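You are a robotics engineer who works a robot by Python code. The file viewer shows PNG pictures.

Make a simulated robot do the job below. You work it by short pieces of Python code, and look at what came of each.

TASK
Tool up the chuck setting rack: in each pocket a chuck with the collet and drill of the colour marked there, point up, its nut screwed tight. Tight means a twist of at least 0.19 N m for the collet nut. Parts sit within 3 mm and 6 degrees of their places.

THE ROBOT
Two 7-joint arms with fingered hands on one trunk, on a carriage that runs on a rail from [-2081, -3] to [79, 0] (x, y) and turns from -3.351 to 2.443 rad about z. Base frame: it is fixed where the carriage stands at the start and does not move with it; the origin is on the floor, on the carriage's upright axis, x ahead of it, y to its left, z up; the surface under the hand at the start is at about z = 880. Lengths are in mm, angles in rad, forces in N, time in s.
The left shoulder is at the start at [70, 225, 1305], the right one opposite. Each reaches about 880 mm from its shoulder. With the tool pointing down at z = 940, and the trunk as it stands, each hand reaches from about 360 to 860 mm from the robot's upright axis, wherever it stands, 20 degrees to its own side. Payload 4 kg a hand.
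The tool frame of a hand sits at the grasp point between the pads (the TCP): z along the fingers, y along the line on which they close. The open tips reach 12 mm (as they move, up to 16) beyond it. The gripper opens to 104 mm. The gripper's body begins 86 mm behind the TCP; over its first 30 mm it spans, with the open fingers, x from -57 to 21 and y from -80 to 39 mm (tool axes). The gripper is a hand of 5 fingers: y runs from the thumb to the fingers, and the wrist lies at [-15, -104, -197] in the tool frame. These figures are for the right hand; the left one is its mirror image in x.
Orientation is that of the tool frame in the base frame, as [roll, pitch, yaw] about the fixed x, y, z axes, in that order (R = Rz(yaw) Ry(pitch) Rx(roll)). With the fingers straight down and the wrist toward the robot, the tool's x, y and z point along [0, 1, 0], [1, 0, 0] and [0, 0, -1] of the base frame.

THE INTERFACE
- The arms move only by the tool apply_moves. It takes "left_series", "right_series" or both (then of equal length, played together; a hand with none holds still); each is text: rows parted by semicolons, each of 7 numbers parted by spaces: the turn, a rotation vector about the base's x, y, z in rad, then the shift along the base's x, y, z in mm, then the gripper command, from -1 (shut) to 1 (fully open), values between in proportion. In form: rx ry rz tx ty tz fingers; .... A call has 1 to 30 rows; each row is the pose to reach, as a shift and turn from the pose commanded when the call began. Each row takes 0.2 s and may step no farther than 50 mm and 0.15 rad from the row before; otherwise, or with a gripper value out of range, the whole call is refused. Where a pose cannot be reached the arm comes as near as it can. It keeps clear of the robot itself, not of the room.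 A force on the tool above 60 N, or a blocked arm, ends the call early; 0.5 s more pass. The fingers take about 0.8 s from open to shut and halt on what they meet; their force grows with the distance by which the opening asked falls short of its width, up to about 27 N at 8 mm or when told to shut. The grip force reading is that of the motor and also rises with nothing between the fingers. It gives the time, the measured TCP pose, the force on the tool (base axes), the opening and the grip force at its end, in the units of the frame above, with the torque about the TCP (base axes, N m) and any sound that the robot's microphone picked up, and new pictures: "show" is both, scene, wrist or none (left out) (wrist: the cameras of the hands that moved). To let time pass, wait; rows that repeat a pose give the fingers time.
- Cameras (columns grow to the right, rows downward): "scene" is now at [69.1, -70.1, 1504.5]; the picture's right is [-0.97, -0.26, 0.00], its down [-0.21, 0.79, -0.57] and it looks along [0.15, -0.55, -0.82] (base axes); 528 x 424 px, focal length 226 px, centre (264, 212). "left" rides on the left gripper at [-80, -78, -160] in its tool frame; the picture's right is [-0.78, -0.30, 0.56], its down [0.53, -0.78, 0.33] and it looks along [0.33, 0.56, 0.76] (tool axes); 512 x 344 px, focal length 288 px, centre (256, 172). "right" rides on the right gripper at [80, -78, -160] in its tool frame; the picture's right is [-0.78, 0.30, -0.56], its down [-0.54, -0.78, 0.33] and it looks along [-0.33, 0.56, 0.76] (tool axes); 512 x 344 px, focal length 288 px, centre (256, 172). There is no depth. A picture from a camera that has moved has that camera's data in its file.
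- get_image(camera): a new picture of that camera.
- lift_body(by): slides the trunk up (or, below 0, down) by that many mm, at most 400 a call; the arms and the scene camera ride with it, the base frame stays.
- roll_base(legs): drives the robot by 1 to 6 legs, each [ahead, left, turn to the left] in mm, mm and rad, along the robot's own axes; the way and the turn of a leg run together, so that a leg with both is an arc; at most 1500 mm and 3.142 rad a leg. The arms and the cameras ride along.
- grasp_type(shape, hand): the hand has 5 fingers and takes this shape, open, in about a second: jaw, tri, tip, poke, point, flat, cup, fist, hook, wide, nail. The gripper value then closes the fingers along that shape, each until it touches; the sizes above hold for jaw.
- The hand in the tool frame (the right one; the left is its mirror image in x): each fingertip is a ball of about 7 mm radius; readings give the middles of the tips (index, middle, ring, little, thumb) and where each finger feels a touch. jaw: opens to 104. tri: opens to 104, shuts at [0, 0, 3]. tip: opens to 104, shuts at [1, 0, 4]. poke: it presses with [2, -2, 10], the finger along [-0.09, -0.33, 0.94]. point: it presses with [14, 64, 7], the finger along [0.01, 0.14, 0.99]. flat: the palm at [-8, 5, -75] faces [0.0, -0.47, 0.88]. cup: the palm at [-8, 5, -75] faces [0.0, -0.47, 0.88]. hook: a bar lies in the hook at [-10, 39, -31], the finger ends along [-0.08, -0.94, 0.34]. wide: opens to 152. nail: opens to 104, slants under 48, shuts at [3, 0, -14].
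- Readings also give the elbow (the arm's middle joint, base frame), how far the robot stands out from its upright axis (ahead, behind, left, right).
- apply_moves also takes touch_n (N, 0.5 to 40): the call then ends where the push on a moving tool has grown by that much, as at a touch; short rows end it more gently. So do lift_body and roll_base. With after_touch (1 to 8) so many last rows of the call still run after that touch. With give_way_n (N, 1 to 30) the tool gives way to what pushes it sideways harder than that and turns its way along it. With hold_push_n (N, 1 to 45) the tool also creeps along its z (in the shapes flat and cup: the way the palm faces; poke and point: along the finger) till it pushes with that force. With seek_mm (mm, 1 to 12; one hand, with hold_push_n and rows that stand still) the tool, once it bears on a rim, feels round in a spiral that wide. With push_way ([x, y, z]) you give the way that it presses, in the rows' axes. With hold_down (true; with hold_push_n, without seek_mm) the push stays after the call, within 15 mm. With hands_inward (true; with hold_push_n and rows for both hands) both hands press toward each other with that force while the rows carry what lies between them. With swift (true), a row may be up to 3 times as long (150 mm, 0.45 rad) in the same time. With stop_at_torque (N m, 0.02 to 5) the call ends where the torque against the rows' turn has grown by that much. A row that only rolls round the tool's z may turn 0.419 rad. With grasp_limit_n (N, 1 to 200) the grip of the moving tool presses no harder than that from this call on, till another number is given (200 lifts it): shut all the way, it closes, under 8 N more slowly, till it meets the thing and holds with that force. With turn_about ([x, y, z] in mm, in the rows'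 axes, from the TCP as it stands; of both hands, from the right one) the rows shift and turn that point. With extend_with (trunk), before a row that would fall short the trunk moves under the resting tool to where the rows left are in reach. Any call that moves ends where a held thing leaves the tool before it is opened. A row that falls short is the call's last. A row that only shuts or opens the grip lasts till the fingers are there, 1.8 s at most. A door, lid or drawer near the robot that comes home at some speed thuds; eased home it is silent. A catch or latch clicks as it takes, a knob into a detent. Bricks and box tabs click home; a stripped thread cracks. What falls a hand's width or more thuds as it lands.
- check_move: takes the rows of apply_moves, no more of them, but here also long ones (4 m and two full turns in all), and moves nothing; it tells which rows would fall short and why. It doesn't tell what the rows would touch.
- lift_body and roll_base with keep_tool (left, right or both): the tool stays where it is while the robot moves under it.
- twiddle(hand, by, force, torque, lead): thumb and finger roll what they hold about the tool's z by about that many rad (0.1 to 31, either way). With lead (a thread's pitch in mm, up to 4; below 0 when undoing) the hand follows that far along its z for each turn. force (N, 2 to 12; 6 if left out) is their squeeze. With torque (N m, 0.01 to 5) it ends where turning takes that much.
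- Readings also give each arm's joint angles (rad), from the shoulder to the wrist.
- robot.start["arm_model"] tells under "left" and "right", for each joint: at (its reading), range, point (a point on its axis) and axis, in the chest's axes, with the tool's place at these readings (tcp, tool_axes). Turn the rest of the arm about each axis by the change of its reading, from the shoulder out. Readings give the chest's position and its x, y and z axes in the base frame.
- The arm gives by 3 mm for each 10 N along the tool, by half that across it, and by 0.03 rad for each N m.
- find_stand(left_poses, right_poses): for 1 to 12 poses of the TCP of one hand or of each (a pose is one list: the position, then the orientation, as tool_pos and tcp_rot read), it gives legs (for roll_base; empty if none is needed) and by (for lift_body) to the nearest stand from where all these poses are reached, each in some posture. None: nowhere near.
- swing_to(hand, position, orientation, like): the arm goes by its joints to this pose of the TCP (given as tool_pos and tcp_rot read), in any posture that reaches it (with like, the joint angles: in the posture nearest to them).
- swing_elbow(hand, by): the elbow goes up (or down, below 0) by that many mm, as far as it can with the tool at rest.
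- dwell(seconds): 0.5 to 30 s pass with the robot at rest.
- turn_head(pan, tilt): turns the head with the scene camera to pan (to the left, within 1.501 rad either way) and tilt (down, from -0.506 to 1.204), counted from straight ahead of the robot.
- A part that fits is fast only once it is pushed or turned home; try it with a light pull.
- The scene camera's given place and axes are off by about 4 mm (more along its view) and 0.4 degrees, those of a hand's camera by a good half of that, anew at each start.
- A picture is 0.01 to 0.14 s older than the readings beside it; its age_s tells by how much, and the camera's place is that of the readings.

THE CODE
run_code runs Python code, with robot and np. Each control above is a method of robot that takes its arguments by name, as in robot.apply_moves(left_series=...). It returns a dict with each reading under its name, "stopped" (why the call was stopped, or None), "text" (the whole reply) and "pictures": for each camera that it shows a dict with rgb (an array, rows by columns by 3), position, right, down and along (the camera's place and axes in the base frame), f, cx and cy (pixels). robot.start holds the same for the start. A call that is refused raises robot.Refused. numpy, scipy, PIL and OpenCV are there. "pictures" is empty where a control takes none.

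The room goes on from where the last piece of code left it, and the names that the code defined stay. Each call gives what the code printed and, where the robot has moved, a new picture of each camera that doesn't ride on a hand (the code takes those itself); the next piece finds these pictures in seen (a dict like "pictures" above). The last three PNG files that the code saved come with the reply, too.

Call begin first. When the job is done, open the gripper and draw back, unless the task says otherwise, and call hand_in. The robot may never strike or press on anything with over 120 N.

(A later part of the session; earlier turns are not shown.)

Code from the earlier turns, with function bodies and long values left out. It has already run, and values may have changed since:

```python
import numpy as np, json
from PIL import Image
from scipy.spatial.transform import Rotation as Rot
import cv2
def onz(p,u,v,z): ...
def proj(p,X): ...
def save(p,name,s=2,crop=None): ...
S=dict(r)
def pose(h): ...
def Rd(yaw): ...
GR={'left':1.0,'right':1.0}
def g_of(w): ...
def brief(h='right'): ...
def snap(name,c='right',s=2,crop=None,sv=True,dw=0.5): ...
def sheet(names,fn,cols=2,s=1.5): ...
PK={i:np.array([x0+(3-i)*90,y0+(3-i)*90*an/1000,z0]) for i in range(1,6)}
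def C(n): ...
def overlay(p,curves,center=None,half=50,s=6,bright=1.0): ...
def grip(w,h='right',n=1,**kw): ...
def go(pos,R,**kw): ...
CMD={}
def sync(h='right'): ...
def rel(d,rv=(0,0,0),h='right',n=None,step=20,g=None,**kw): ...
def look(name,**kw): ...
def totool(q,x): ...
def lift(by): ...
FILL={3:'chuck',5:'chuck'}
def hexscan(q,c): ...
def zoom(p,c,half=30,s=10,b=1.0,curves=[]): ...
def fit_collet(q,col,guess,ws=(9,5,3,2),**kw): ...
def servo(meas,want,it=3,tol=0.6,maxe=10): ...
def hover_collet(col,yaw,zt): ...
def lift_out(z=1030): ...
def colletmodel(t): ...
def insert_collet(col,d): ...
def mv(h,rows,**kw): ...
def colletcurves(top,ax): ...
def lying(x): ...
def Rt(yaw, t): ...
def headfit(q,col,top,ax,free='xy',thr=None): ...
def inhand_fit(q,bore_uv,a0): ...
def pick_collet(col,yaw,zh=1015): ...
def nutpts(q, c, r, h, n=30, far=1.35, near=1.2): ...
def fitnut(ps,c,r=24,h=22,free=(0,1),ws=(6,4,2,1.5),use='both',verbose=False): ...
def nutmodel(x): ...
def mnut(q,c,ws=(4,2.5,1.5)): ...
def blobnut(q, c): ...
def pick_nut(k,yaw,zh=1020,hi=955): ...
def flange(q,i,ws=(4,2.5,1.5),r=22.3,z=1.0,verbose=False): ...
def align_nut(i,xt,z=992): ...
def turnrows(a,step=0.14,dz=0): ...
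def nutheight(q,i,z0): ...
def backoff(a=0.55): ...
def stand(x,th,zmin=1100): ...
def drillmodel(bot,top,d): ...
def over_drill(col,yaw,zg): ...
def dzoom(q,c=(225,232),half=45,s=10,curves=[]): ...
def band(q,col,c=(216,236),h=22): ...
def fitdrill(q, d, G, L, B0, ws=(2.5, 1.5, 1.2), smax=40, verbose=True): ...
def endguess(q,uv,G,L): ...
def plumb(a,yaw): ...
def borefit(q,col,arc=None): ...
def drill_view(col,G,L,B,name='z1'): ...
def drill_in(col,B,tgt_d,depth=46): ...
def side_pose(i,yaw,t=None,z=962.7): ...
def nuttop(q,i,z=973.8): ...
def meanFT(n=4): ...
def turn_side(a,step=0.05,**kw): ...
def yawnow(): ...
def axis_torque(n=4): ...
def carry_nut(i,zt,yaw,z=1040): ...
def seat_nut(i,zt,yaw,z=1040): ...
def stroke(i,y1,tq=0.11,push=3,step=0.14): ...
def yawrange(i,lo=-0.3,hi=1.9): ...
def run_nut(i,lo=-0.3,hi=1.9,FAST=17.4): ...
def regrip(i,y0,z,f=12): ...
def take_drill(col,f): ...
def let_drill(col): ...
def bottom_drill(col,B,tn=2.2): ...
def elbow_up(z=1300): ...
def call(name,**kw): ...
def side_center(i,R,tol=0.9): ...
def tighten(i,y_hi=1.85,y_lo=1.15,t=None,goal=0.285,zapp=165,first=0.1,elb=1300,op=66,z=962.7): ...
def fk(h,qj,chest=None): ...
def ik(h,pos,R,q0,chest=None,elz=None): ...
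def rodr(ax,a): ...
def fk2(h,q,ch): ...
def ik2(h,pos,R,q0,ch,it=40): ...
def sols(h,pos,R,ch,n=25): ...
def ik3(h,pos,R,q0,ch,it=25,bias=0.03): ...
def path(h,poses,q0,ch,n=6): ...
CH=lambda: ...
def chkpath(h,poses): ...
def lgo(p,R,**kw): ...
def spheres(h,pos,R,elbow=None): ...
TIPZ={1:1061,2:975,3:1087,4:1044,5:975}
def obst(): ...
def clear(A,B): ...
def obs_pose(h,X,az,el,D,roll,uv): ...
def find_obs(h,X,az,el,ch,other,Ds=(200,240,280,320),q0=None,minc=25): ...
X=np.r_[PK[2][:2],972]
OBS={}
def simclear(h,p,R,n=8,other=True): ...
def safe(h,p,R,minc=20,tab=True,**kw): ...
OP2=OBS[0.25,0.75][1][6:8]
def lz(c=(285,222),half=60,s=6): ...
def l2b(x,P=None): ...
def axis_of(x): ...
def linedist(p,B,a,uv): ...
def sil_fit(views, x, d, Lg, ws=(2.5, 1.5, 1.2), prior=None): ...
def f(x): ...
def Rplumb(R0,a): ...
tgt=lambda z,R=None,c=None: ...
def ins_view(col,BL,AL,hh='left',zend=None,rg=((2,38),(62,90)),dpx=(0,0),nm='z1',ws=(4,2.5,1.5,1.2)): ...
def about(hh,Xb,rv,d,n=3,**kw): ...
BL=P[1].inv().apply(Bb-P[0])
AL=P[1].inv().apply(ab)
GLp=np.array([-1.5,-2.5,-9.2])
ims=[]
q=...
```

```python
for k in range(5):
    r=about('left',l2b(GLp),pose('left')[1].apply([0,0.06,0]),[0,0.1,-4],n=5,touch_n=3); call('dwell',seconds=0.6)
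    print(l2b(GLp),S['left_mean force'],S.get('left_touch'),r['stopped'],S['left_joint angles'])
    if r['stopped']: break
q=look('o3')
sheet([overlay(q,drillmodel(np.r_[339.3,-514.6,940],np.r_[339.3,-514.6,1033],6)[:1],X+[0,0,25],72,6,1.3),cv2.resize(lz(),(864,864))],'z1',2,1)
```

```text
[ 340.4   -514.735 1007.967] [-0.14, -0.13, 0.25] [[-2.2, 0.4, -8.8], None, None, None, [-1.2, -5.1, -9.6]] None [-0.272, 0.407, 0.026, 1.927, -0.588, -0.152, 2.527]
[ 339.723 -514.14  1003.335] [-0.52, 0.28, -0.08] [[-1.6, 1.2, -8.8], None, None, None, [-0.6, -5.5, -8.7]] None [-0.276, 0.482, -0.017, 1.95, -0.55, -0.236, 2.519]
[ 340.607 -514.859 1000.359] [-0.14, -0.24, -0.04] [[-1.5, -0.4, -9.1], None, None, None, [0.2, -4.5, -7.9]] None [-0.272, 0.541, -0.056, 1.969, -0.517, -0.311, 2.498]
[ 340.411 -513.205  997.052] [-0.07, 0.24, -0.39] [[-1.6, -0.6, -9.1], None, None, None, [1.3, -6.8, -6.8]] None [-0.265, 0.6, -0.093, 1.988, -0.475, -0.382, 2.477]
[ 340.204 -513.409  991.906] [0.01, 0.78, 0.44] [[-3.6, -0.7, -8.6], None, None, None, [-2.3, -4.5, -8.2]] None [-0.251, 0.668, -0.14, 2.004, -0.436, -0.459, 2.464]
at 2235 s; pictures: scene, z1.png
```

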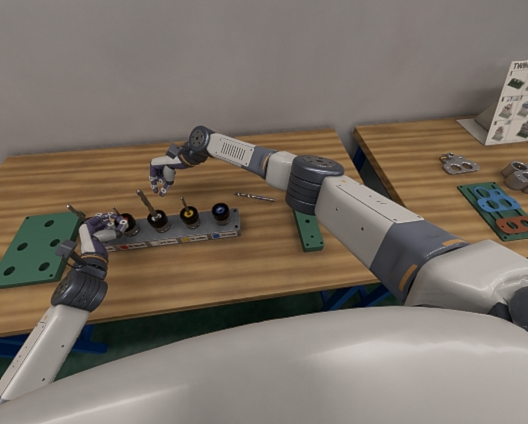

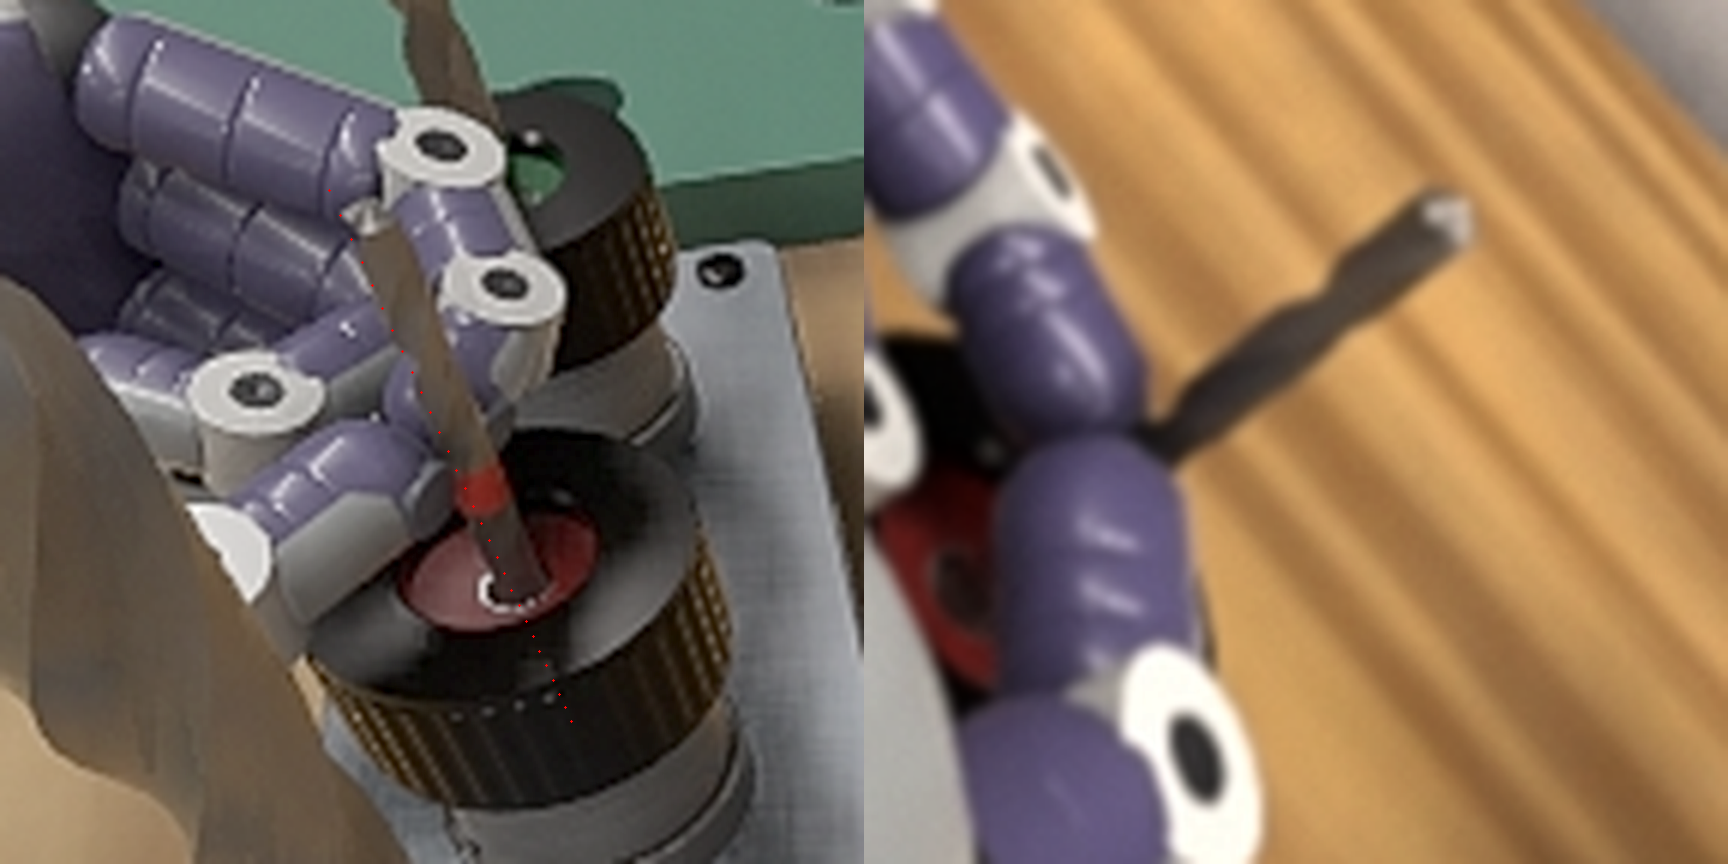

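```python
try: grip(12,h='left',n=2)
except RuntimeError as e: print(e)
call('dwell',seconds=0.8); print(S['left_mean force'],S.get('left_touch'),S['left_fingertips'])
q=look('o3'); a1=overlay(q,drillmodel(np.r_[339.3,-514.6,927],np.r_[339.3,-514.6,1020],6),X+[0,0,25],60,7,1.3)
grip(24,h='left'); sync('left')
R=CMD['left'][1]; r=rel(R.apply([0,0,-35])+[0,0,8],h='left',n=7,touch_n=3); print(r['stopped'])
r=rel([0,25,50],h='left',n=5,touch_n=3); print(r['stopped'])
q=look('o4'); a2=overlay(q,drillmodel(np.r_[339.3,-514.6,927],np.r_[339.3,-514.6,1020],6),X+[0,0,25],60,7,1.3)
sheet([a1,a2],'z1',2,1)
```

```text
[-0.23, 0.2, -0.09] None [[-3.4, 13.6, -14.5], [9.3, -2.4, -46.9], [25.2, -7.5, -57.1], [36.0, -8.4, -62.1], [-2.4, -13.8, -14.5]]
None
None
at 2244 s; pictures: scene, z1.png
```

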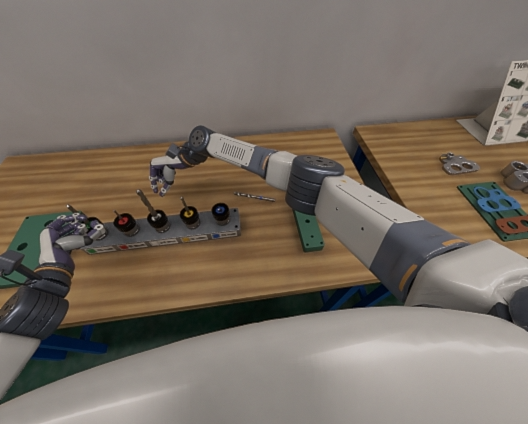

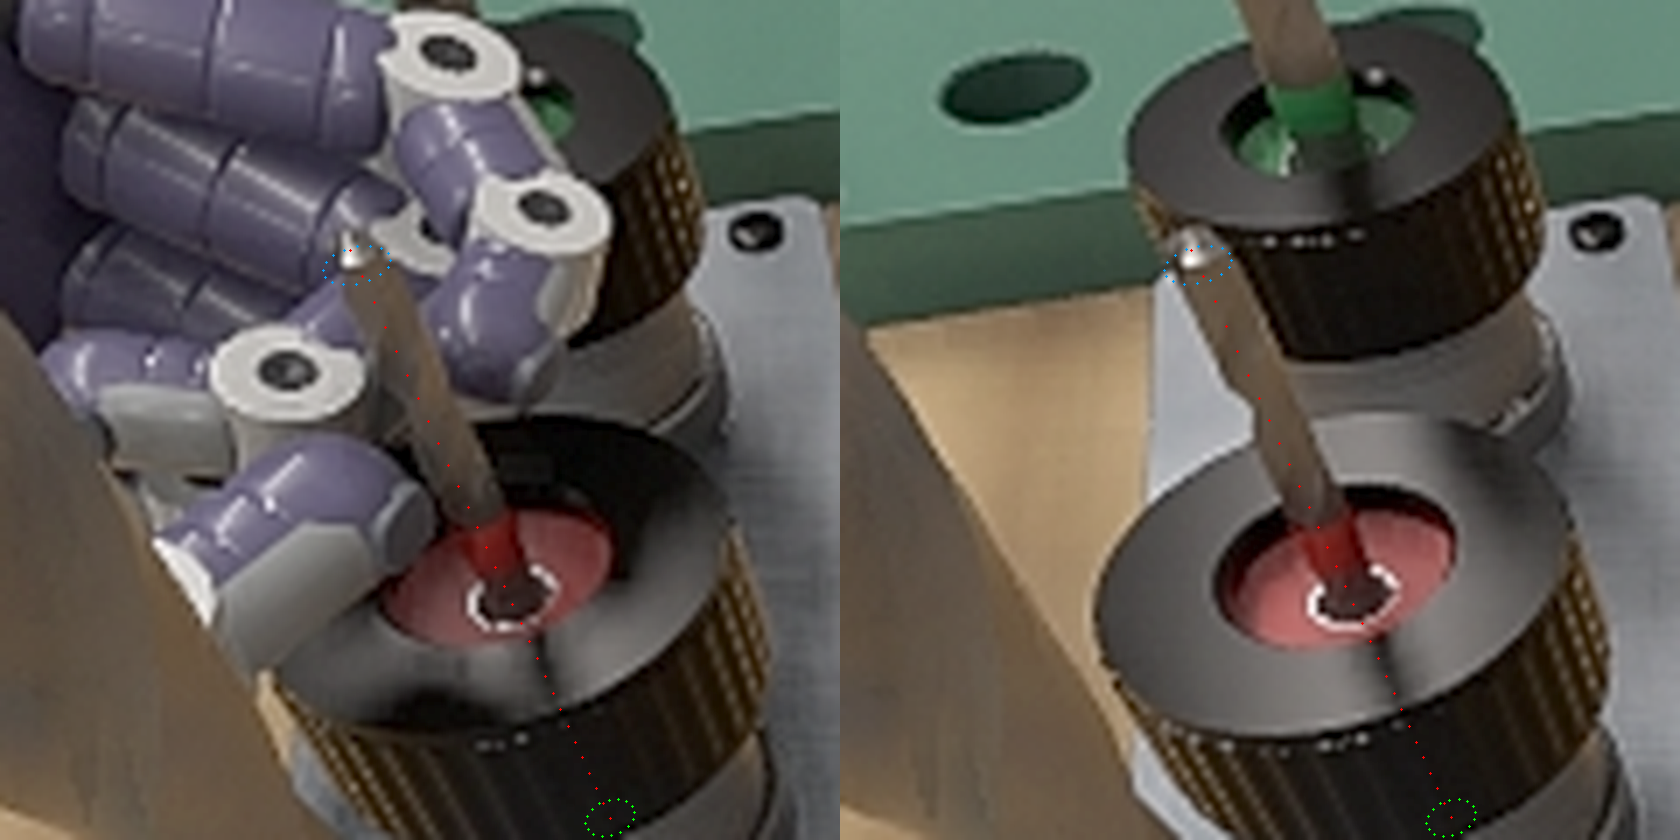

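```python
TIPZ[2]=1020; FILL[2]='drill'
safe('right',OP2[0]+[-40,-5,110],OP2[1],step=15,touch_n=3)
safe('right',OP2[0]+[-200,-10,140],OP2[1])
safe('right',[-100,-650,1060],Rd(0.2))
call('grasp_type',shape='nail',hand='right'); GR['right']=1; call('dwell',seconds=0.5); sync()
safe('right',[-100,-660,980],Rd(0.2),g=g_of(24))
q=look('b1'); save(q,'b1',2); print(S['right_fingertips'],S['right_joint angles'])
```

```text
right [ 208. -607. 1093.] clr (53, 154, 102, np.float64(0.0)) q [ 1.36  0.09 -1.37  0.96  1.95 -0.85 -0.1 ] elb [-206. -419. 1230.]  
right [  50. -611. 1123.] clr (90, 191, 202, np.float64(0.0)) q [ 1.37  0.49 -1.33  1.25  2.06 -0.96 -0.16] elb [-338. -400. 1244.]  
right [-100. -649. 1061.] clr (148, 332, 165, np.float64(0.0)) q [ 1.63  0.69 -1.77  1.67  1.04 -1.02  1.05] elb [-397. -374. 1306.]  
right [-101. -660.  978.] clr (159, 368, 85, np.float64(0.0)) q [ 1.48  0.64 -1.8   1.56  0.92 -0.9   1.08] elb [-384. -382. 1266.]  
[[1.9, 18.9, -13.6], [-9.2, -3.5, -46.8], [-25.5, -6.8, -54.6], [-37.5, -8.1, -61.5], [1.8, -21.9, -15.4]] [1.482, 0.641, -1.798, 1.562, 0.915, -0.902, 1.086]
at 2256 s; pictures: scene, b1.png
```

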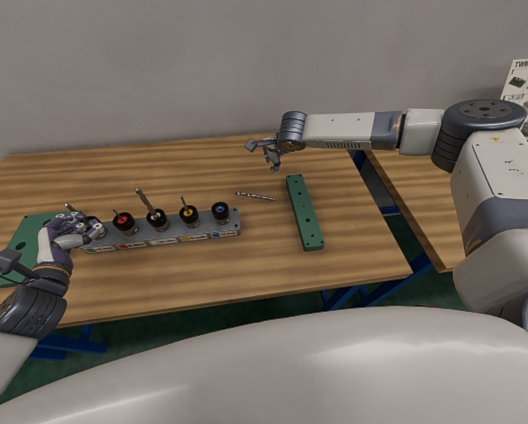

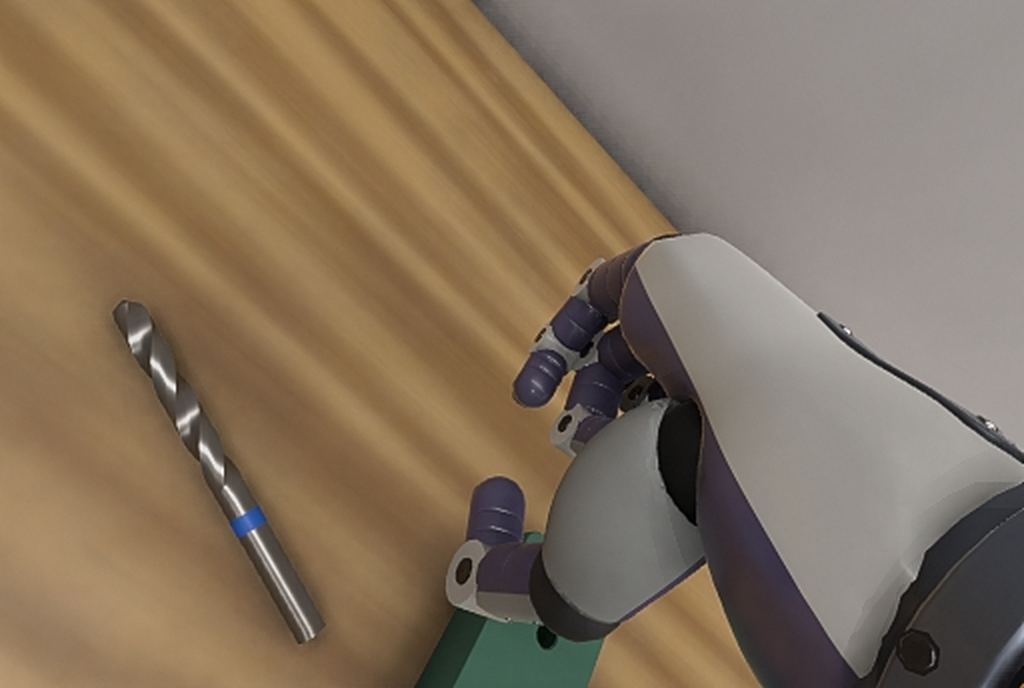

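```python
SH=onz(q,312/2,634/2,886.3); PT=onz(q,123/2,300/2,886.3); ad=(PT-SH)/np.linalg.norm(PT-SH); yawd=np.arctan2(ad[1],ad[0]); print(SH,PT,np.linalg.norm(PT-SH),yawd,onz(q,247/2,521/2,886.3))
Image.fromarray(overlay(q,drillmodel(SH,SH+ad*151,12),SH+ad*75,100,5,1.1)).save('z1.png')
gp=SH+ad*78
for yf in (-0.3,-0.6):
    PLr=[(np.r_[gp[:2],960],Rd(yawd)),(np.r_[gp[:2],874],Rd(yawd)),(np.r_[gp[:2],980],Rd(yawd)),([0,-620,1030],Rt(yf,0.8)),([30,-600,1070],Rt(yf,1.57)),([75,-514,1070],Rt(yf,1.57)),([75,-514,1030],Rt(yf,1.70)),([75,-514,1005],Rt(yf,1.35))]
    print(yf); path('right',PLr,S['right_joint angles'],CH())
X5=np.r_[PK[5][:2],972]
oth=spheres('right',np.array([75,-514,1040.]),Rt(-0.45,1.57),np.array([-330,-200,1030.]))
for az,el in [(-2.5,0.6),(-2.7,0.7),(-2.3,0.6),(2.7,0.6),(2.4,0.6)]:
    o=find_obs('left',X5,az,el,CH(),oth,Ds=(200,230,260),minc=30); OBS[az,el]=o
    print(az,el,len(o))
    for x in o[:2]: print('    ',x[1:6],x[6].round(),x[7].as_euler('xyz').round(2),x[8].round(1))
print(S['left_joint angles'],S['left_tool_pos'])
```

```text
[-108.564 -595.214  886.3  ] [  31.947 -648.264  886.3  ] 150.19129439768605 -0.3610069457113651 [ -60.992 -612.832  886.3  ]
-0.3
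[ -36. -623.  960.] err 0.0 marg 0.51 q6min 1.44 q [ 1.27  0.39 -1.57  1.55  0.65 -1.5   1.67] elb [-307. -400. 1201.] wr [ -13. -520. 1157.]
[ -36. -623.  874.] err 0.0 marg 0.53 q6min 1.4 q [ 1.05  0.34 -1.48  1.4   0.44 -1.4   1.62] elb [-292. -375. 1133.] wr [ -13. -520. 1071.]
[ -36. -623.  980.] err 0.0 marg 0.43 q6min 1.44 q [ 1.21  0.39 -1.43  1.57  0.59 -1.58  1.59] elb [-308. -394. 1185.] wr [ -13. -520. 1177.]
[   0. -620. 1030.] err 0.0 marg 0.52 q6min 0.98 q [ 0.82  0.63 -1.04  1.86  0.38 -0.98  1.81] elb [-387. -313. 1108.] wr [-114. -475. 1157.]
[  30. -600. 1070.] err 0.0 marg 0.63 q6min 0.28 q [ 0.24  0.32 -0.5   1.81  0.36 -0.28  1.62] elb [-308. -186.  983.] wr [-128. -442. 1055.]
[  75. -514. 1070.] err 0.0 marg 0.46 q6min 0.31 q [-0.04  0.06 -0.42  2.02  0.35 -0.4   1.29] elb [-230.  -89.  956.] wr [ -83. -356. 1055.]
[  75. -514. 1030.] err 0.0 marg 0.47 q6min 0.07 q [-0.05  0.13 -0.49  1.84  0.65 -0.07  1.1 ] elb [-253.  -90.  957.] wr [ -79. -357.  990.]
[  75. -514. 1005.] err 0.0 marg 0.36 q6min 0.16 q [-0.1  -0.04 -0.34  1.96  0.39 -0.53  0.99] elb [-198.  -68.  956.] wr [ -81. -356. 1034.]
-0.6
[ -36. -623.  960.] err 0.0 marg 0.51 q6min 1.44 q [ 1.27  0.39 -1.57  1.55  0.65 -1.5   1.67] elb [-307. -400. 1201.] wr [ -13. -520. 1157.]
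[ -36. -623.  874.] err 0.0 marg 0.53 q6min 1.4 q [ 1.05  0.34 -1.48  1.4   0.44 -1.4   1.62] elb [-292. -375. 1133.] wr [ -13. -520. 1071.]
[ -36. -623.  980.] err 0.0 marg 0.43 q6min 1.44 q [ 1.21  0.39 -1.43  1.57  0.59 -1.58  1.59] elb [-308. -394. 1185.] wr [ -13. -520. 1177.]
[   0. -620. 1030.] err 0.0 marg 0.48 q6min 1.3 q [ 0.77  0.5  -1.03  1.9   0.1  -1.3   2.07] elb [-349. -316. 1083.] wr [ -66. -448. 1157.]
[  30. -600. 1070.] err 0.0 marg 0.49 q6min 0.43 q [ 0.11  0.09 -0.45  1.88 -0.46 -0.43  2.12] elb [-234. -142.  960.] wr [ -74. -402. 1055.]
[  75. -514. 1070.] err 0.0 marg 0.4 q6min 0.43 q [-0.1  -0.   -0.57  2.03 -0.74 -0.47  2.2 ] elb [-206.  -69.  956.] wr [ -29. -316. 1055.]
[  75. -514. 1030.] err 0.0 marg 0.16 q6min 0.01 q [-0.25 -0.24 -0.35  1.85 -0.81 -0.01  2.15] elb [-134.  -17.  973.] wr [ -26. -318.  990.]
[  75. -514. 1005.] err 0.0 marg 0.21 q6min 0.11 q [-0.05  0.08 -0.64  1.97 -0.69 -0.63  2.14] elb [-233.  -84.  956.] wr [ -28. -317. 1034.]
-2.5 0.6 1
     (200, (402, 170), np.float64(-2.4), 43, np.float64(0.32)) [  75. -426.  937.] [-1.9   0.44  1.8 ] [ 0.   0.5 -0.6  2.2  0.5 -1.2  2.4]
-2.7 0.7 1
     (200, (402, 170), np.float64(-2.4), 37, np.float64(0.37)) [  95. -427.  943.] [-2.    0.39  1.56] [ 0.2  0.7 -0.6  2.1  0.8 -1.2  2.2]
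-2.3 0.6 5
     (230, (402, 170), np.float64(-2.0), 51, np.float64(0.24)) [ 103. -419.  936.] [-2.12  0.71  1.65] [-0.1  0.6 -0.6  2.3  0.2 -1.1  2.3]
     (230, (342, 90), np.float64(-2.0), 33, np.float64(0.28)) [  66. -400.  959.] [-1.87  0.78  1.56] [ 0.   0.8 -0.7  2.2  0.5 -0.7  2.2]
2.7 0.6 3
     (230, (342, 90), np.float64(0.4), 35, np.float64(0.35)) [  79. -627.  998.] [ 2.88 -0.31 -2.17] [ 1.2  0.1 -0.9  0.6 -1.4  1.7  1.1]
     (230, (272, 70), np.float64(-0.0), 36, np.float64(0.31)) [ 120. -617.  950.] [ 3.06 -0.01 -2.13] [ 1.3  0.1 -1.1  0.3 -1.4  1.7  1.2]
2.4 0.6 0
[-0.497, 0.859, 0.073, 2.278, -0.307, -0.565, 2.52] [355.0, -468.9, 1055.2]
at 2256 s; pictures: z1.png
```

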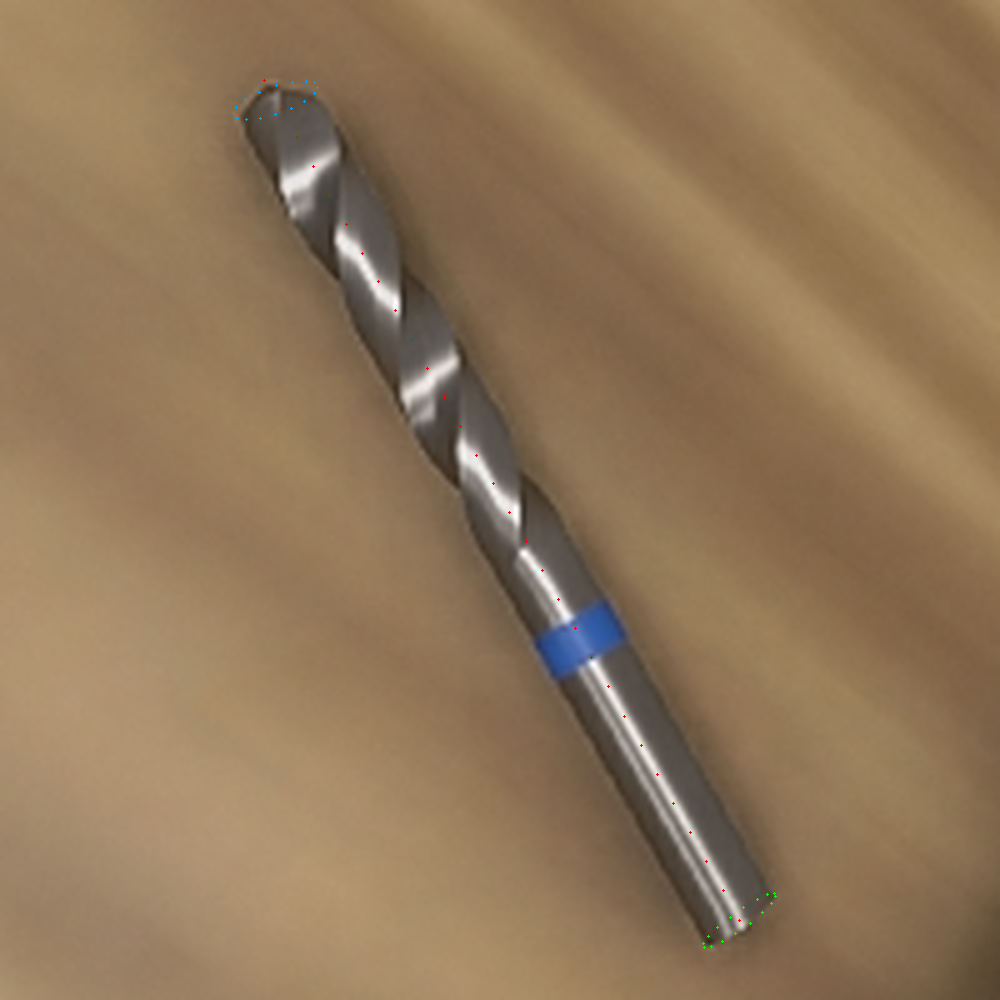

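```python
RB=Rd(yawd); gp=SH+ad*77; tp=gp-RB.apply([2,-0.8,0])
safe('right',np.r_[tp[:2],960],RB,g=g_of(23))
r=go(np.r_[tp[:2],900],RB,step=8,touch_n=2.5); assert not r['stopped']
q=look('b2'); a1=overlay(q,drillmodel(SH,SH+ad*151,12),gp,70,6,1.2)
r=rel([0,0,-18],n=6,touch_n=2.2); print(r['stopped'])
if not r['stopped']: r=rel([0,0,-13],n=13,touch_n=2.2); print(r['stopped'])
q=look('b2'); brief(); print(S['right_fingertips'],totool(q,gp))
sheet([a1,overlay(q,drillmodel(SH,SH+ad*151,12),gp,70,6,1.2)],'z1',2,1)
```

```text
right [ -38. -624.  959.] clr (83, 273, 65, np.float64(0.0)) q [ 1.42  0.39 -1.77  1.56  0.78 -1.4   1.78] elb [-303. -409. 1241.]  
None
stopped in row 10 (right hand): the force on the tool changed by as much as was asked; the commanded pose now lies on the row's line, as far along as the tool got
t=2266.2 pos=[-37.9, -621.9, 872.8] rot=[-3.14, 0.0, -0.361] F=[0.2, 0.0, 0.7] T=[-0.02, -0.03, -0.02] w=22.8 gf=0.1 stop=None {'right_touch': [[5.7, 15.0, -6.7], None, None, None, None]}
[[2.0, 18.9, -13.9], [-9.2, -3.5, -46.8], [-25.5, -6.8, -54.6], [-36.0, -7.8, -61.7], [2.8, -19.6, -15.0]] [  1.859  -0.734 -12.98 ]
at 2266 s; pictures: scene, z1.png
```

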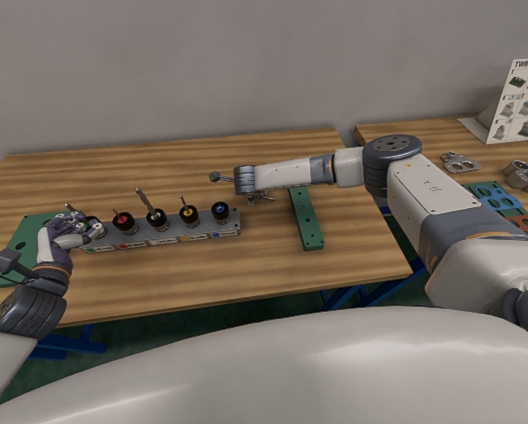

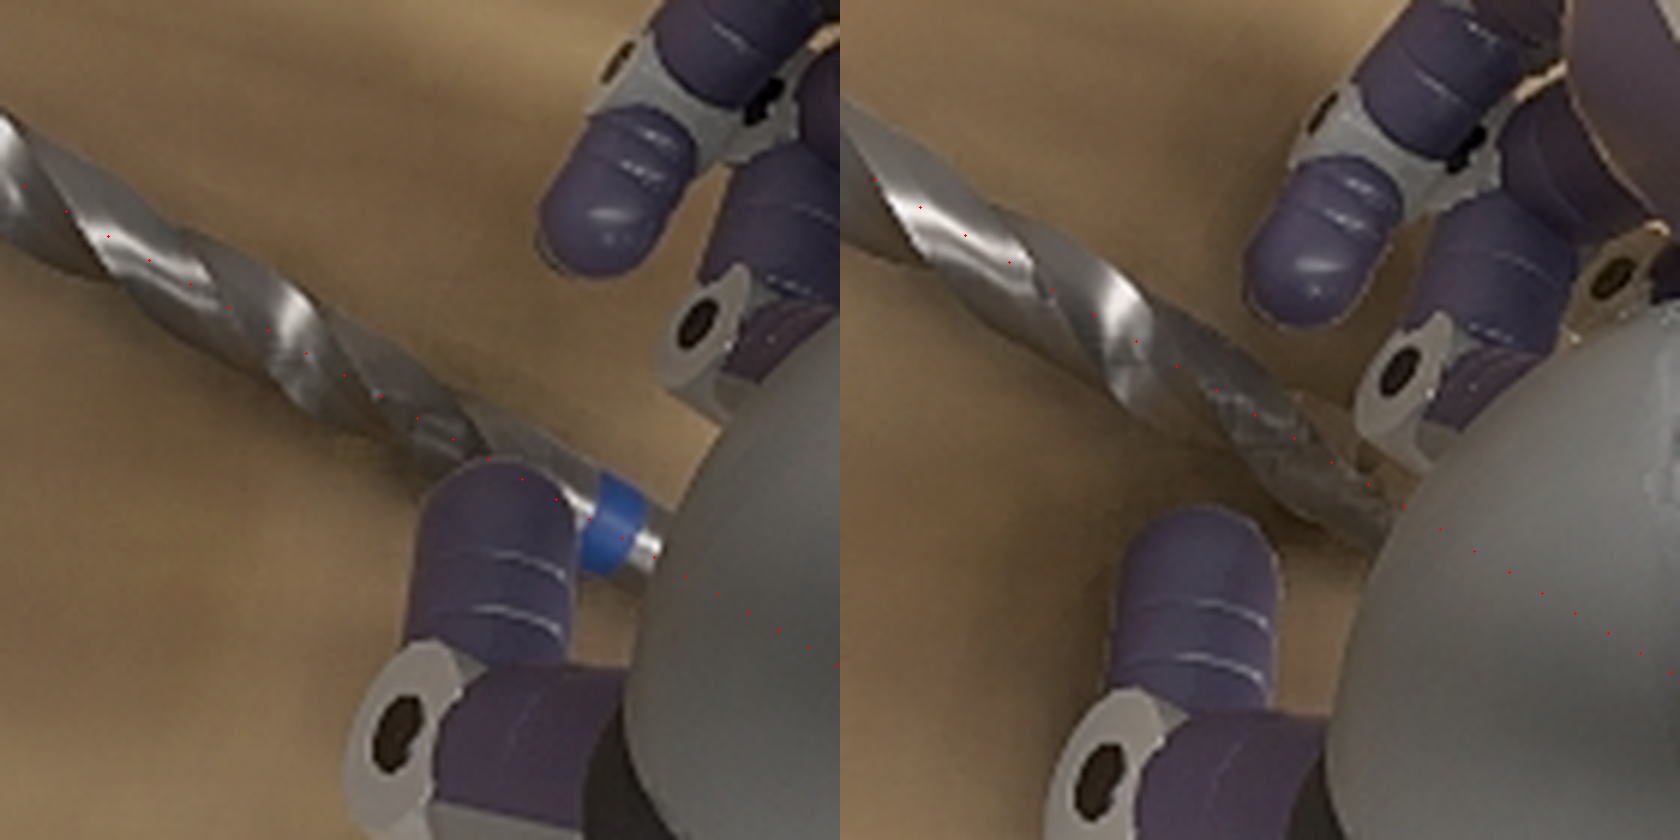

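```python
def rz(c=(215,205),half=110,s=3):
    p=snap('tr',c='right',sv=False); return overlay(p,[],c,half,s,1.2)
r=mv('right',[[0,0,0,0,0,0,GR['right']]]*4,hold_push_n=3)
r=mv('right',[[0,0,0,0,0,0,-1]]*7,hold_push_n=3,grasp_limit_n=7); sync(); brief(); print(S['right_fingertips'])
ims=[rz()]
rel([0,0,12],n=4); call('dwell',seconds=2); brief(); print(S['right_fingertips'],S['right_mean force']); ims.append(rz())
sheet(ims,'z1',2,1.2)
```

```text
t=2269.2 pos=[-38.7, -623.4, 872.4] rot=[3.141, 0.0, -0.361] F=[-0.9, 0.0, 4.1] T=[-0.01, 0.01, -0.03] w=6.8 gf=6.9 stop=None {'right_touch': [[5.3, 7.4, -10.5], None, None, None, [2.4, -7.7, -13.8]]}
[[3.8, 9.1, -14.0], [-9.3, -4.0, -56.2], [-24.4, -7.2, -62.9], [-35.4, -7.7, -67.9], [3.5, -12.9, -14.9]]
t=2272.9 pos=[-38.2, -623.2, 884.3] rot=[-3.14, 0.001, -0.361] F=[0.5, -0.5, -1.8] T=[-0.02, -0.01, 0.03] w=5.7 gf=7.1 stop=None {'right_touch': [[1.8, 4.4, -13.1], None, None, None, [3.6, -7.5, -14.3]]}
[[3.8, 9.1, -14.0], [-8.9, -2.4, -59.1], [-25.3, -4.2, -66.4], [-36.5, -5.1, -70.0], [3.5, -12.9, -14.9]] [0.02, -0.1, -1.02]
at 2273 s; pictures: scene, z1.png
```

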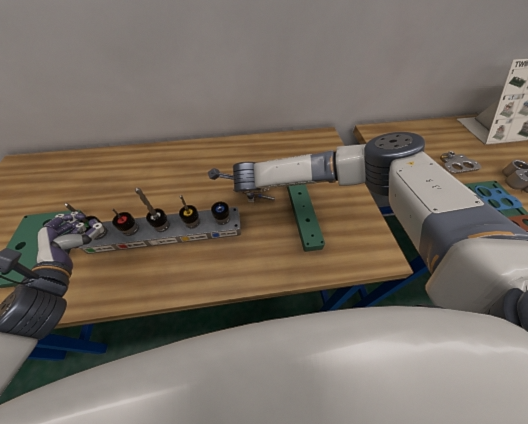

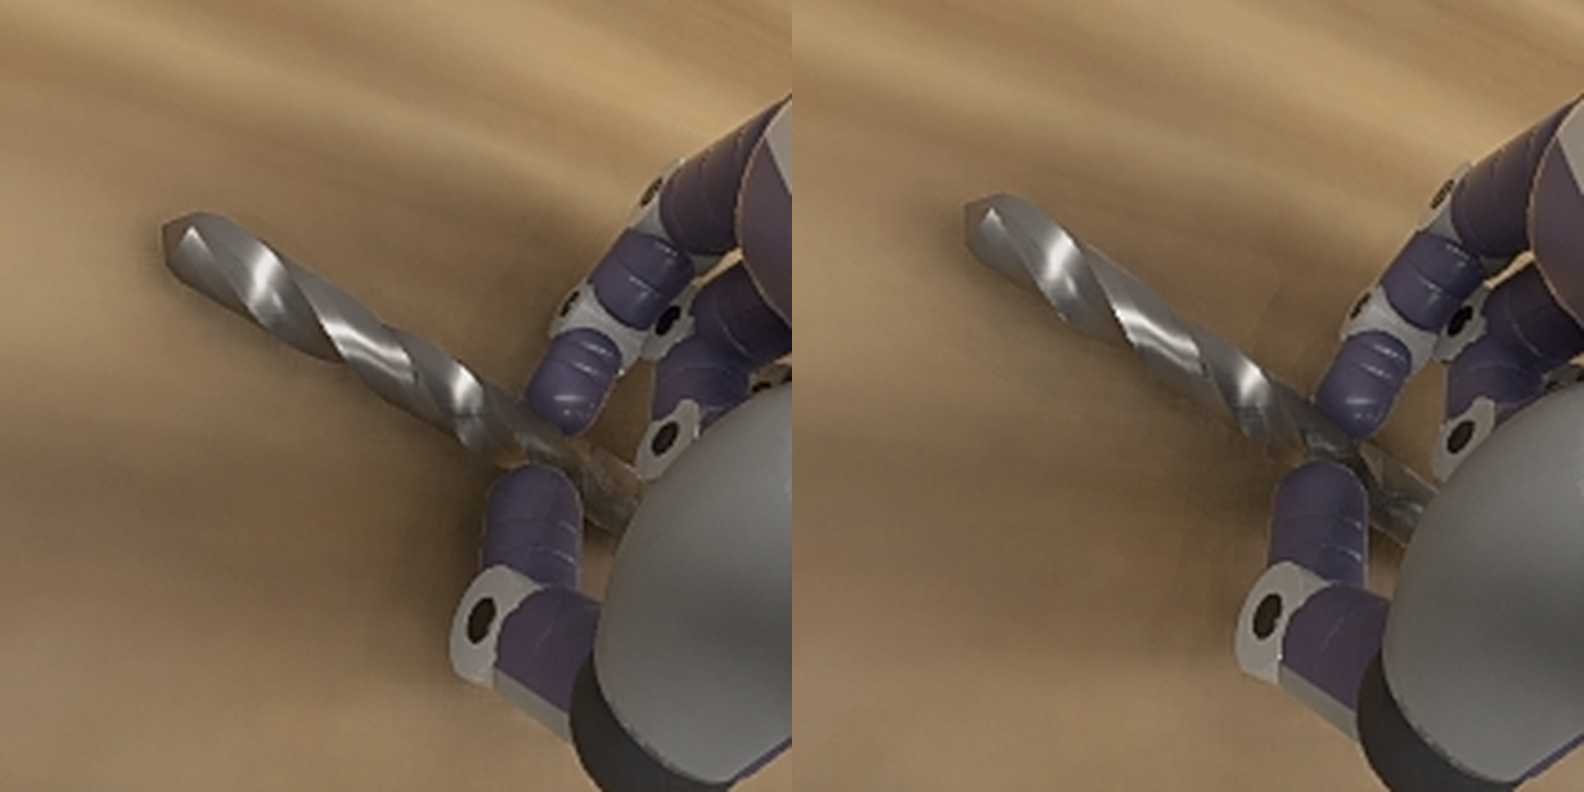

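```python
ims=[rz()]
rel([0,0,6],n=2)
rows=[]
for d in [(0,-20,0),(0,0,0),(20,0,0),(0,0,0),(0,0,20),(0,0,0),(-15,-15,10),(0,0,0)]*2: rows.append([0,0,0,*d,-1])
mv('right',rows); ims.append(rz()); print(S['right_fingertips'],S.get('right_touch'),S['right_grasp_force'],S['right_mean force'])
call('dwell',seconds=20); ims.append(rz()); print(S['right_fingertips'],S.get('right_touch'),S['right_grasp_force'],S['right_mean force'])
sheet(ims,'z1',3,0.95)
```

```text
[[4.2, 8.2, -13.2], [-8.9, -2.4, -59.1], [-25.3, -4.2, -66.4], [-36.5, -5.1, -70.0], [3.6, -12.9, -15.3]] [[2.8, 4.3, -11.4], None, None, None, [3.0, -6.6, -13.6]] 7.0 [-0.12, 0.11, -0.92]
[[4.3, 9.1, -14.3], [-8.9, -2.4, -59.1], [-25.3, -4.2, -66.4], [-36.5, -5.1, -70.0], [3.6, -12.9, -15.3]] [[2.2, 3.5, -12.8], None, None, None, [3.1, -8.1, -12.5]] 7.0 [-0.27, -0.26, -1.56]
at 2299 s; pictures: scene, z1.png
```

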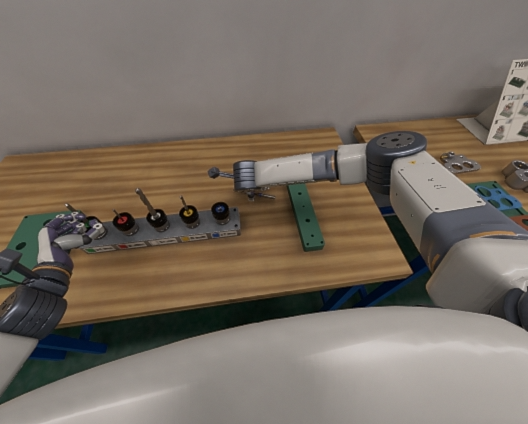

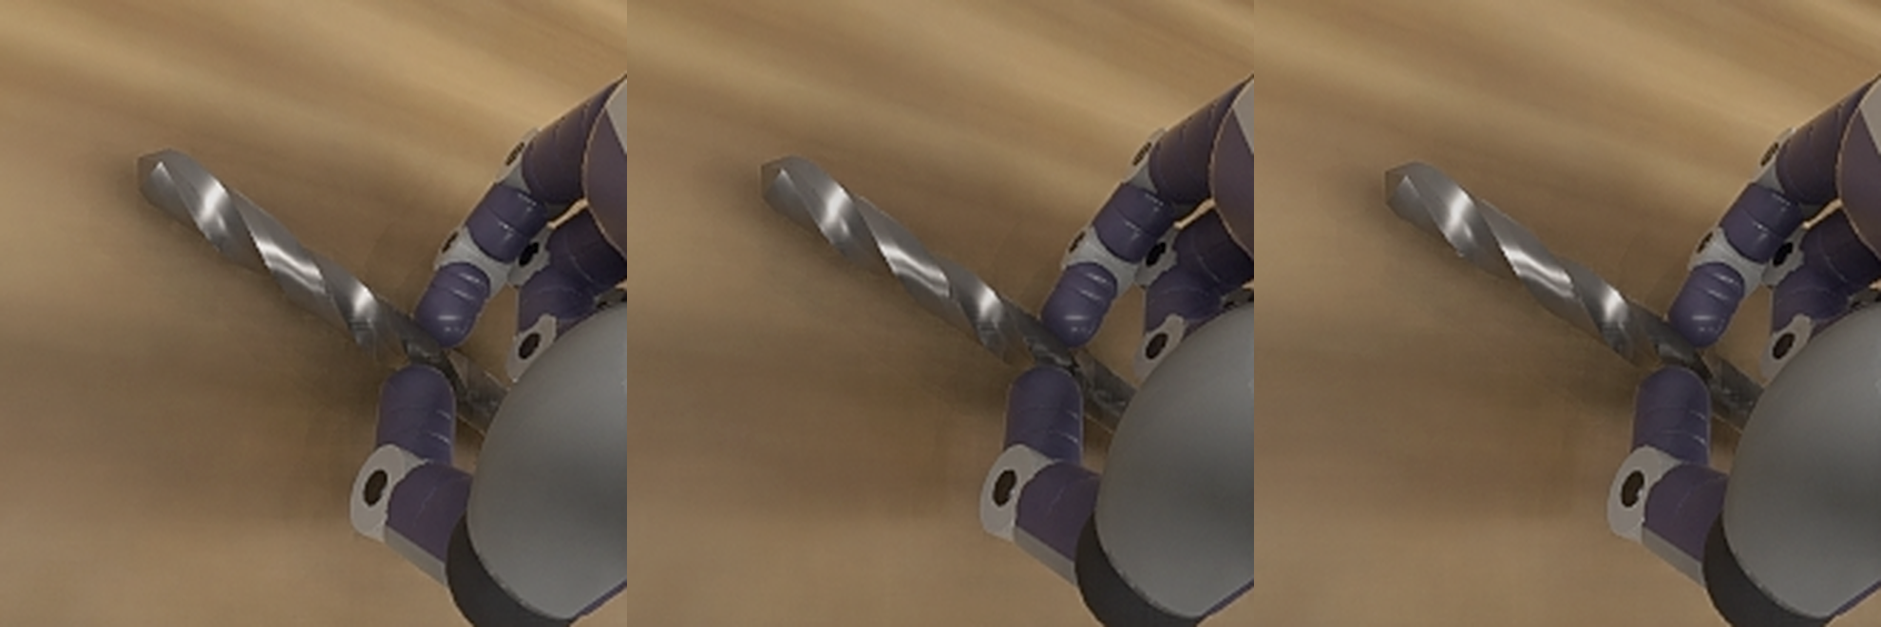

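```python
OP5=OBS[-2.3,0.6][0][6:8]
grip(8,h='left')
p0,R0=CMD['left']; Rm=Rot.from_rotvec((OP5[1]*R0.inv()).as_rotvec()*0.5)*R0
safe('left',[290,-420,1050],Rm,step=20,astep=0.07)
safe('left',OP5[0]+[60,20,70],OP5[1],step=20,astep=0.07)
safe('left',OP5[0],OP5[1],step=10,touch_n=3)
ql=snap('o5',c='left'); n,b=borefit(ql,'blue'); print(n,b)
ims=[]
go(np.r_[tp[:2],930],RB,step=8)
safe('right',[-20,-625,965],Rt(-0.33,0.5),step=8,astep=0.05,tab=False); ims.append(rz())
safe('right',[-5,-620,995],Rt(-0.3,1.05),step=8,astep=0.05,tab=False); ims.append(rz())
safe('right',[10,-610,1015],Rt(-0.3,1.57),step=8,astep=0.05,tab=False); call('dwell',seconds=3); ims.append(rz())
sheet(ims,'z1',3,0.95)
ql=snap('o5',c='left')
```

```text
left [ 288. -420. 1049.] clr (46, 231, 133, np.float64(0.0)) q [-0.6   1.15  0.09  2.48  0.13 -0.74  2.59] elb [ 540.   27. 1172.]  
left [ 162. -398. 1006.] clr (77, 161, 96, np.float64(0.0)) q [-0.04  0.95 -0.48  2.48  0.45 -1.06  2.46] elb [ 502.  -45. 1088.]  
left [ 103. -419.  936.] clr (51, 147, 26, np.float64(0.0)) q [-0.01  0.67 -0.66  2.28  0.22 -1.05  2.4 ] elb [ 433.  -54. 1021.]  
[  64.956 -517.736  973.793] [  63.33  -519.929  969.   ]
right [ -20. -625.  965.] clr (77, 176, 39, np.float64(0.0)) q [ 1.27  0.61 -1.67  1.75  0.49 -1.02  2.06] elb [-377. -374. 1206.]  [[3.4, 3.7, -11.8], None, None, None, [3.9, -6.9, -12.9]]
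right [  -5. -620.  994.] clr (80, 189, 74, np.float64(0.0)) q [ 0.93  0.75 -1.4   1.79 -0.01 -0.59  2.47] elb [-417. -311. 1143.]  [[2.4, 4.8, -10.9], None, None, None, [2.9, -7.2, -12.2]]
right [  12. -608. 1013.] clr (68, 173, 65, np.float64(0.0)) q [ 0.3   0.45 -0.67  1.66 -0.47 -0.09  2.58] elb [-346. -201. 1002.]  [[2.0, 3.7, -11.2], None, None, None, [3.8, -6.1, -13.4]]
at 2324 s; pictures: scene, z1.png, o5.png
```

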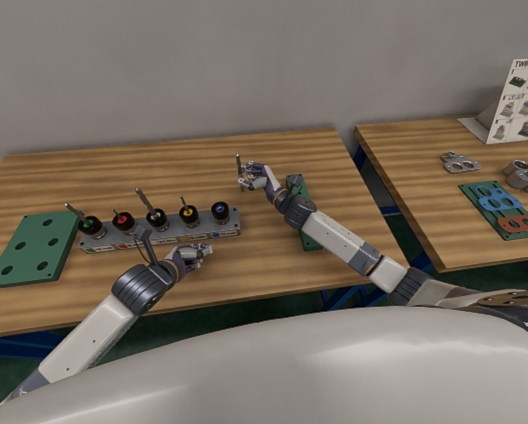

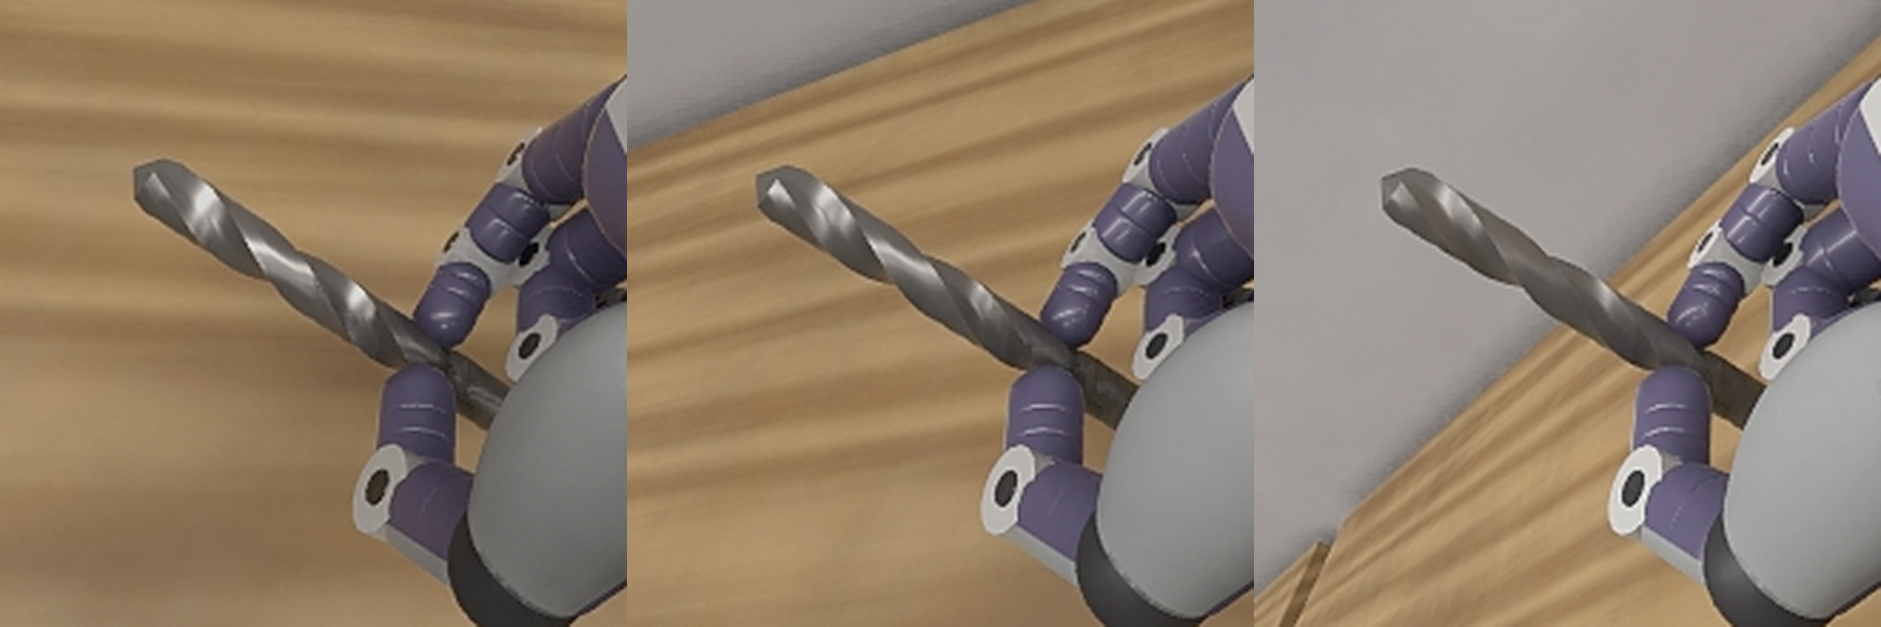

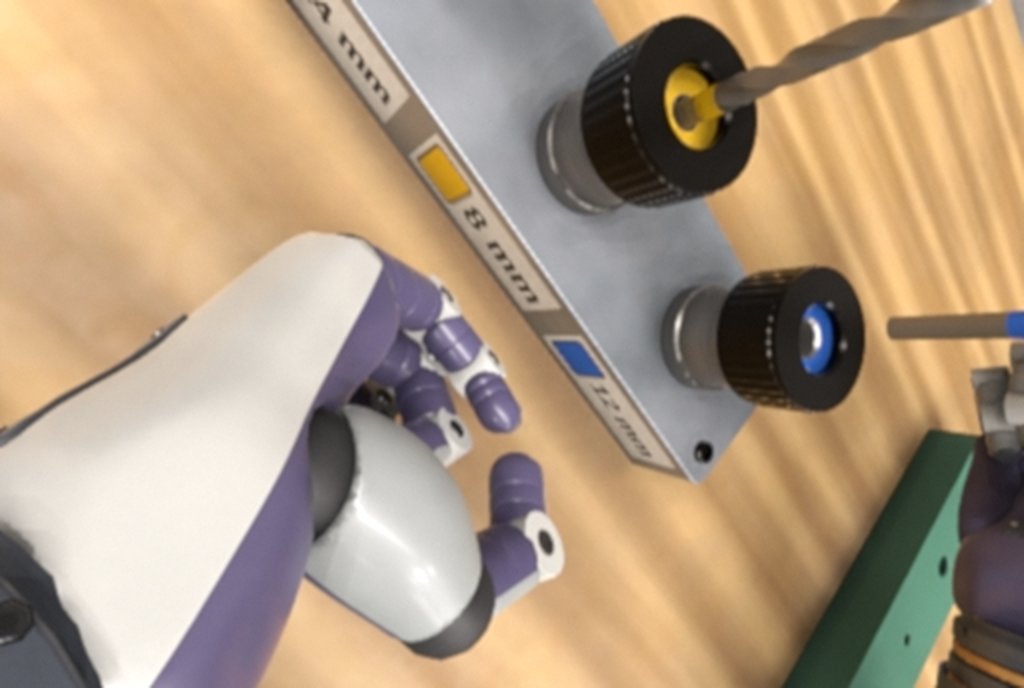

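```python
OP5b=obs_pose('left',X5,-2.3,0.6,235,-2.0,(342,110)); print(OP5b[0])
safe('left',OP5b[0],OP5b[1],step=10,astep=0.06,touch_n=3)
def lfix(ql,verbose=True):
    U=[];Xs=[]
    for i in (4,5):
        c=PK[i]+[0,0,55.3]; uv=proj(ql,c)
        if not(20<uv[0]<490 and 35<uv[1]<320): continue
        n=fitnut([ql],c+[-3,-3,0],24.8,22.3,free=(0,1,2),ws=(5,3,2,1.5),verbose=verbose)[:3]; U.append(n-c)
    return U
ql=snap('o5',c='left',sv=False); print(lfix(ql))
safe('right',[10,-610,1068],Rt(-0.3,1.57),step=8)
RF=Rt(-0.3,1.57); BR=np.array([-74,-1.5,-12.]); 
safe('right',np.r_[PK[5][:2],992]-RF.apply(BR),RF,step=8,minc=10)
ql=snap('o5',c='left'); q=look('r5'); brief()
B0=l2b(BR,pose('right'))
sheet([overlay(ql,drillmodel(B0,B0+[0,0,151],12),B0+[0,0,30],100,4,0.9),overlay(q,drillmodel(B0,B0+[0,0,151],12),B0+[0,0,110],100,4,1.2)],'z1',2,1.2)
print(proj(ql,B0+[0,0,30]),proj(q,B0+[0,0,110]))
```

```text
[  76.566 -408.028  957.07 ]
left [  76. -409.  958.] clr (50, 150, 28, np.float64(0.0)) q [ 0.05  0.79 -0.73  2.24  0.42 -0.72  2.24] elb [ 466.  -64. 1048.]  
  nut [  71.841 -514.308  978.545   24.8     22.3  ] n 60 mad 0.13
[array([2.545, 0.69 , 4.751])]
right [   9. -610. 1068.] clr (72, 152, 72, np.float64(0.0)) q [ 0.41  0.56 -0.76  1.79 -0.34 -0.24  2.58] elb [-377. -228. 1028.]  [[2.4, 4.3, -10.9], None, None, None, [3.7, -6.7, -12.8]]
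right [  80. -519. 1065.] clr (37, 74, 48, np.float64(0.0)) q [ 0.21  0.4  -0.78  1.99 -0.48 -0.42  2.46] elb [-330. -174.  987.]  [[2.0, 3.6, -10.7], None, None, None, [3.7, -6.5, -12.9]]
t=2332.3 pos=[80.2, -519.8, 1065.3] rot=[-1.176, -1.569, -2.263] F=[-0.3, -0.4, -1.2] T=[0.0, 0.0, 0.0] w=5.7 gf=7.3 stop=None {'right_touch': [[2.1, 4.0, -10.9], None, None, None, [3.2, -7.0, -12.5]]}
[408.777  98.662] [212.847 194.513]
at 2332 s; pictures: scene, o5.png, z1.png
```

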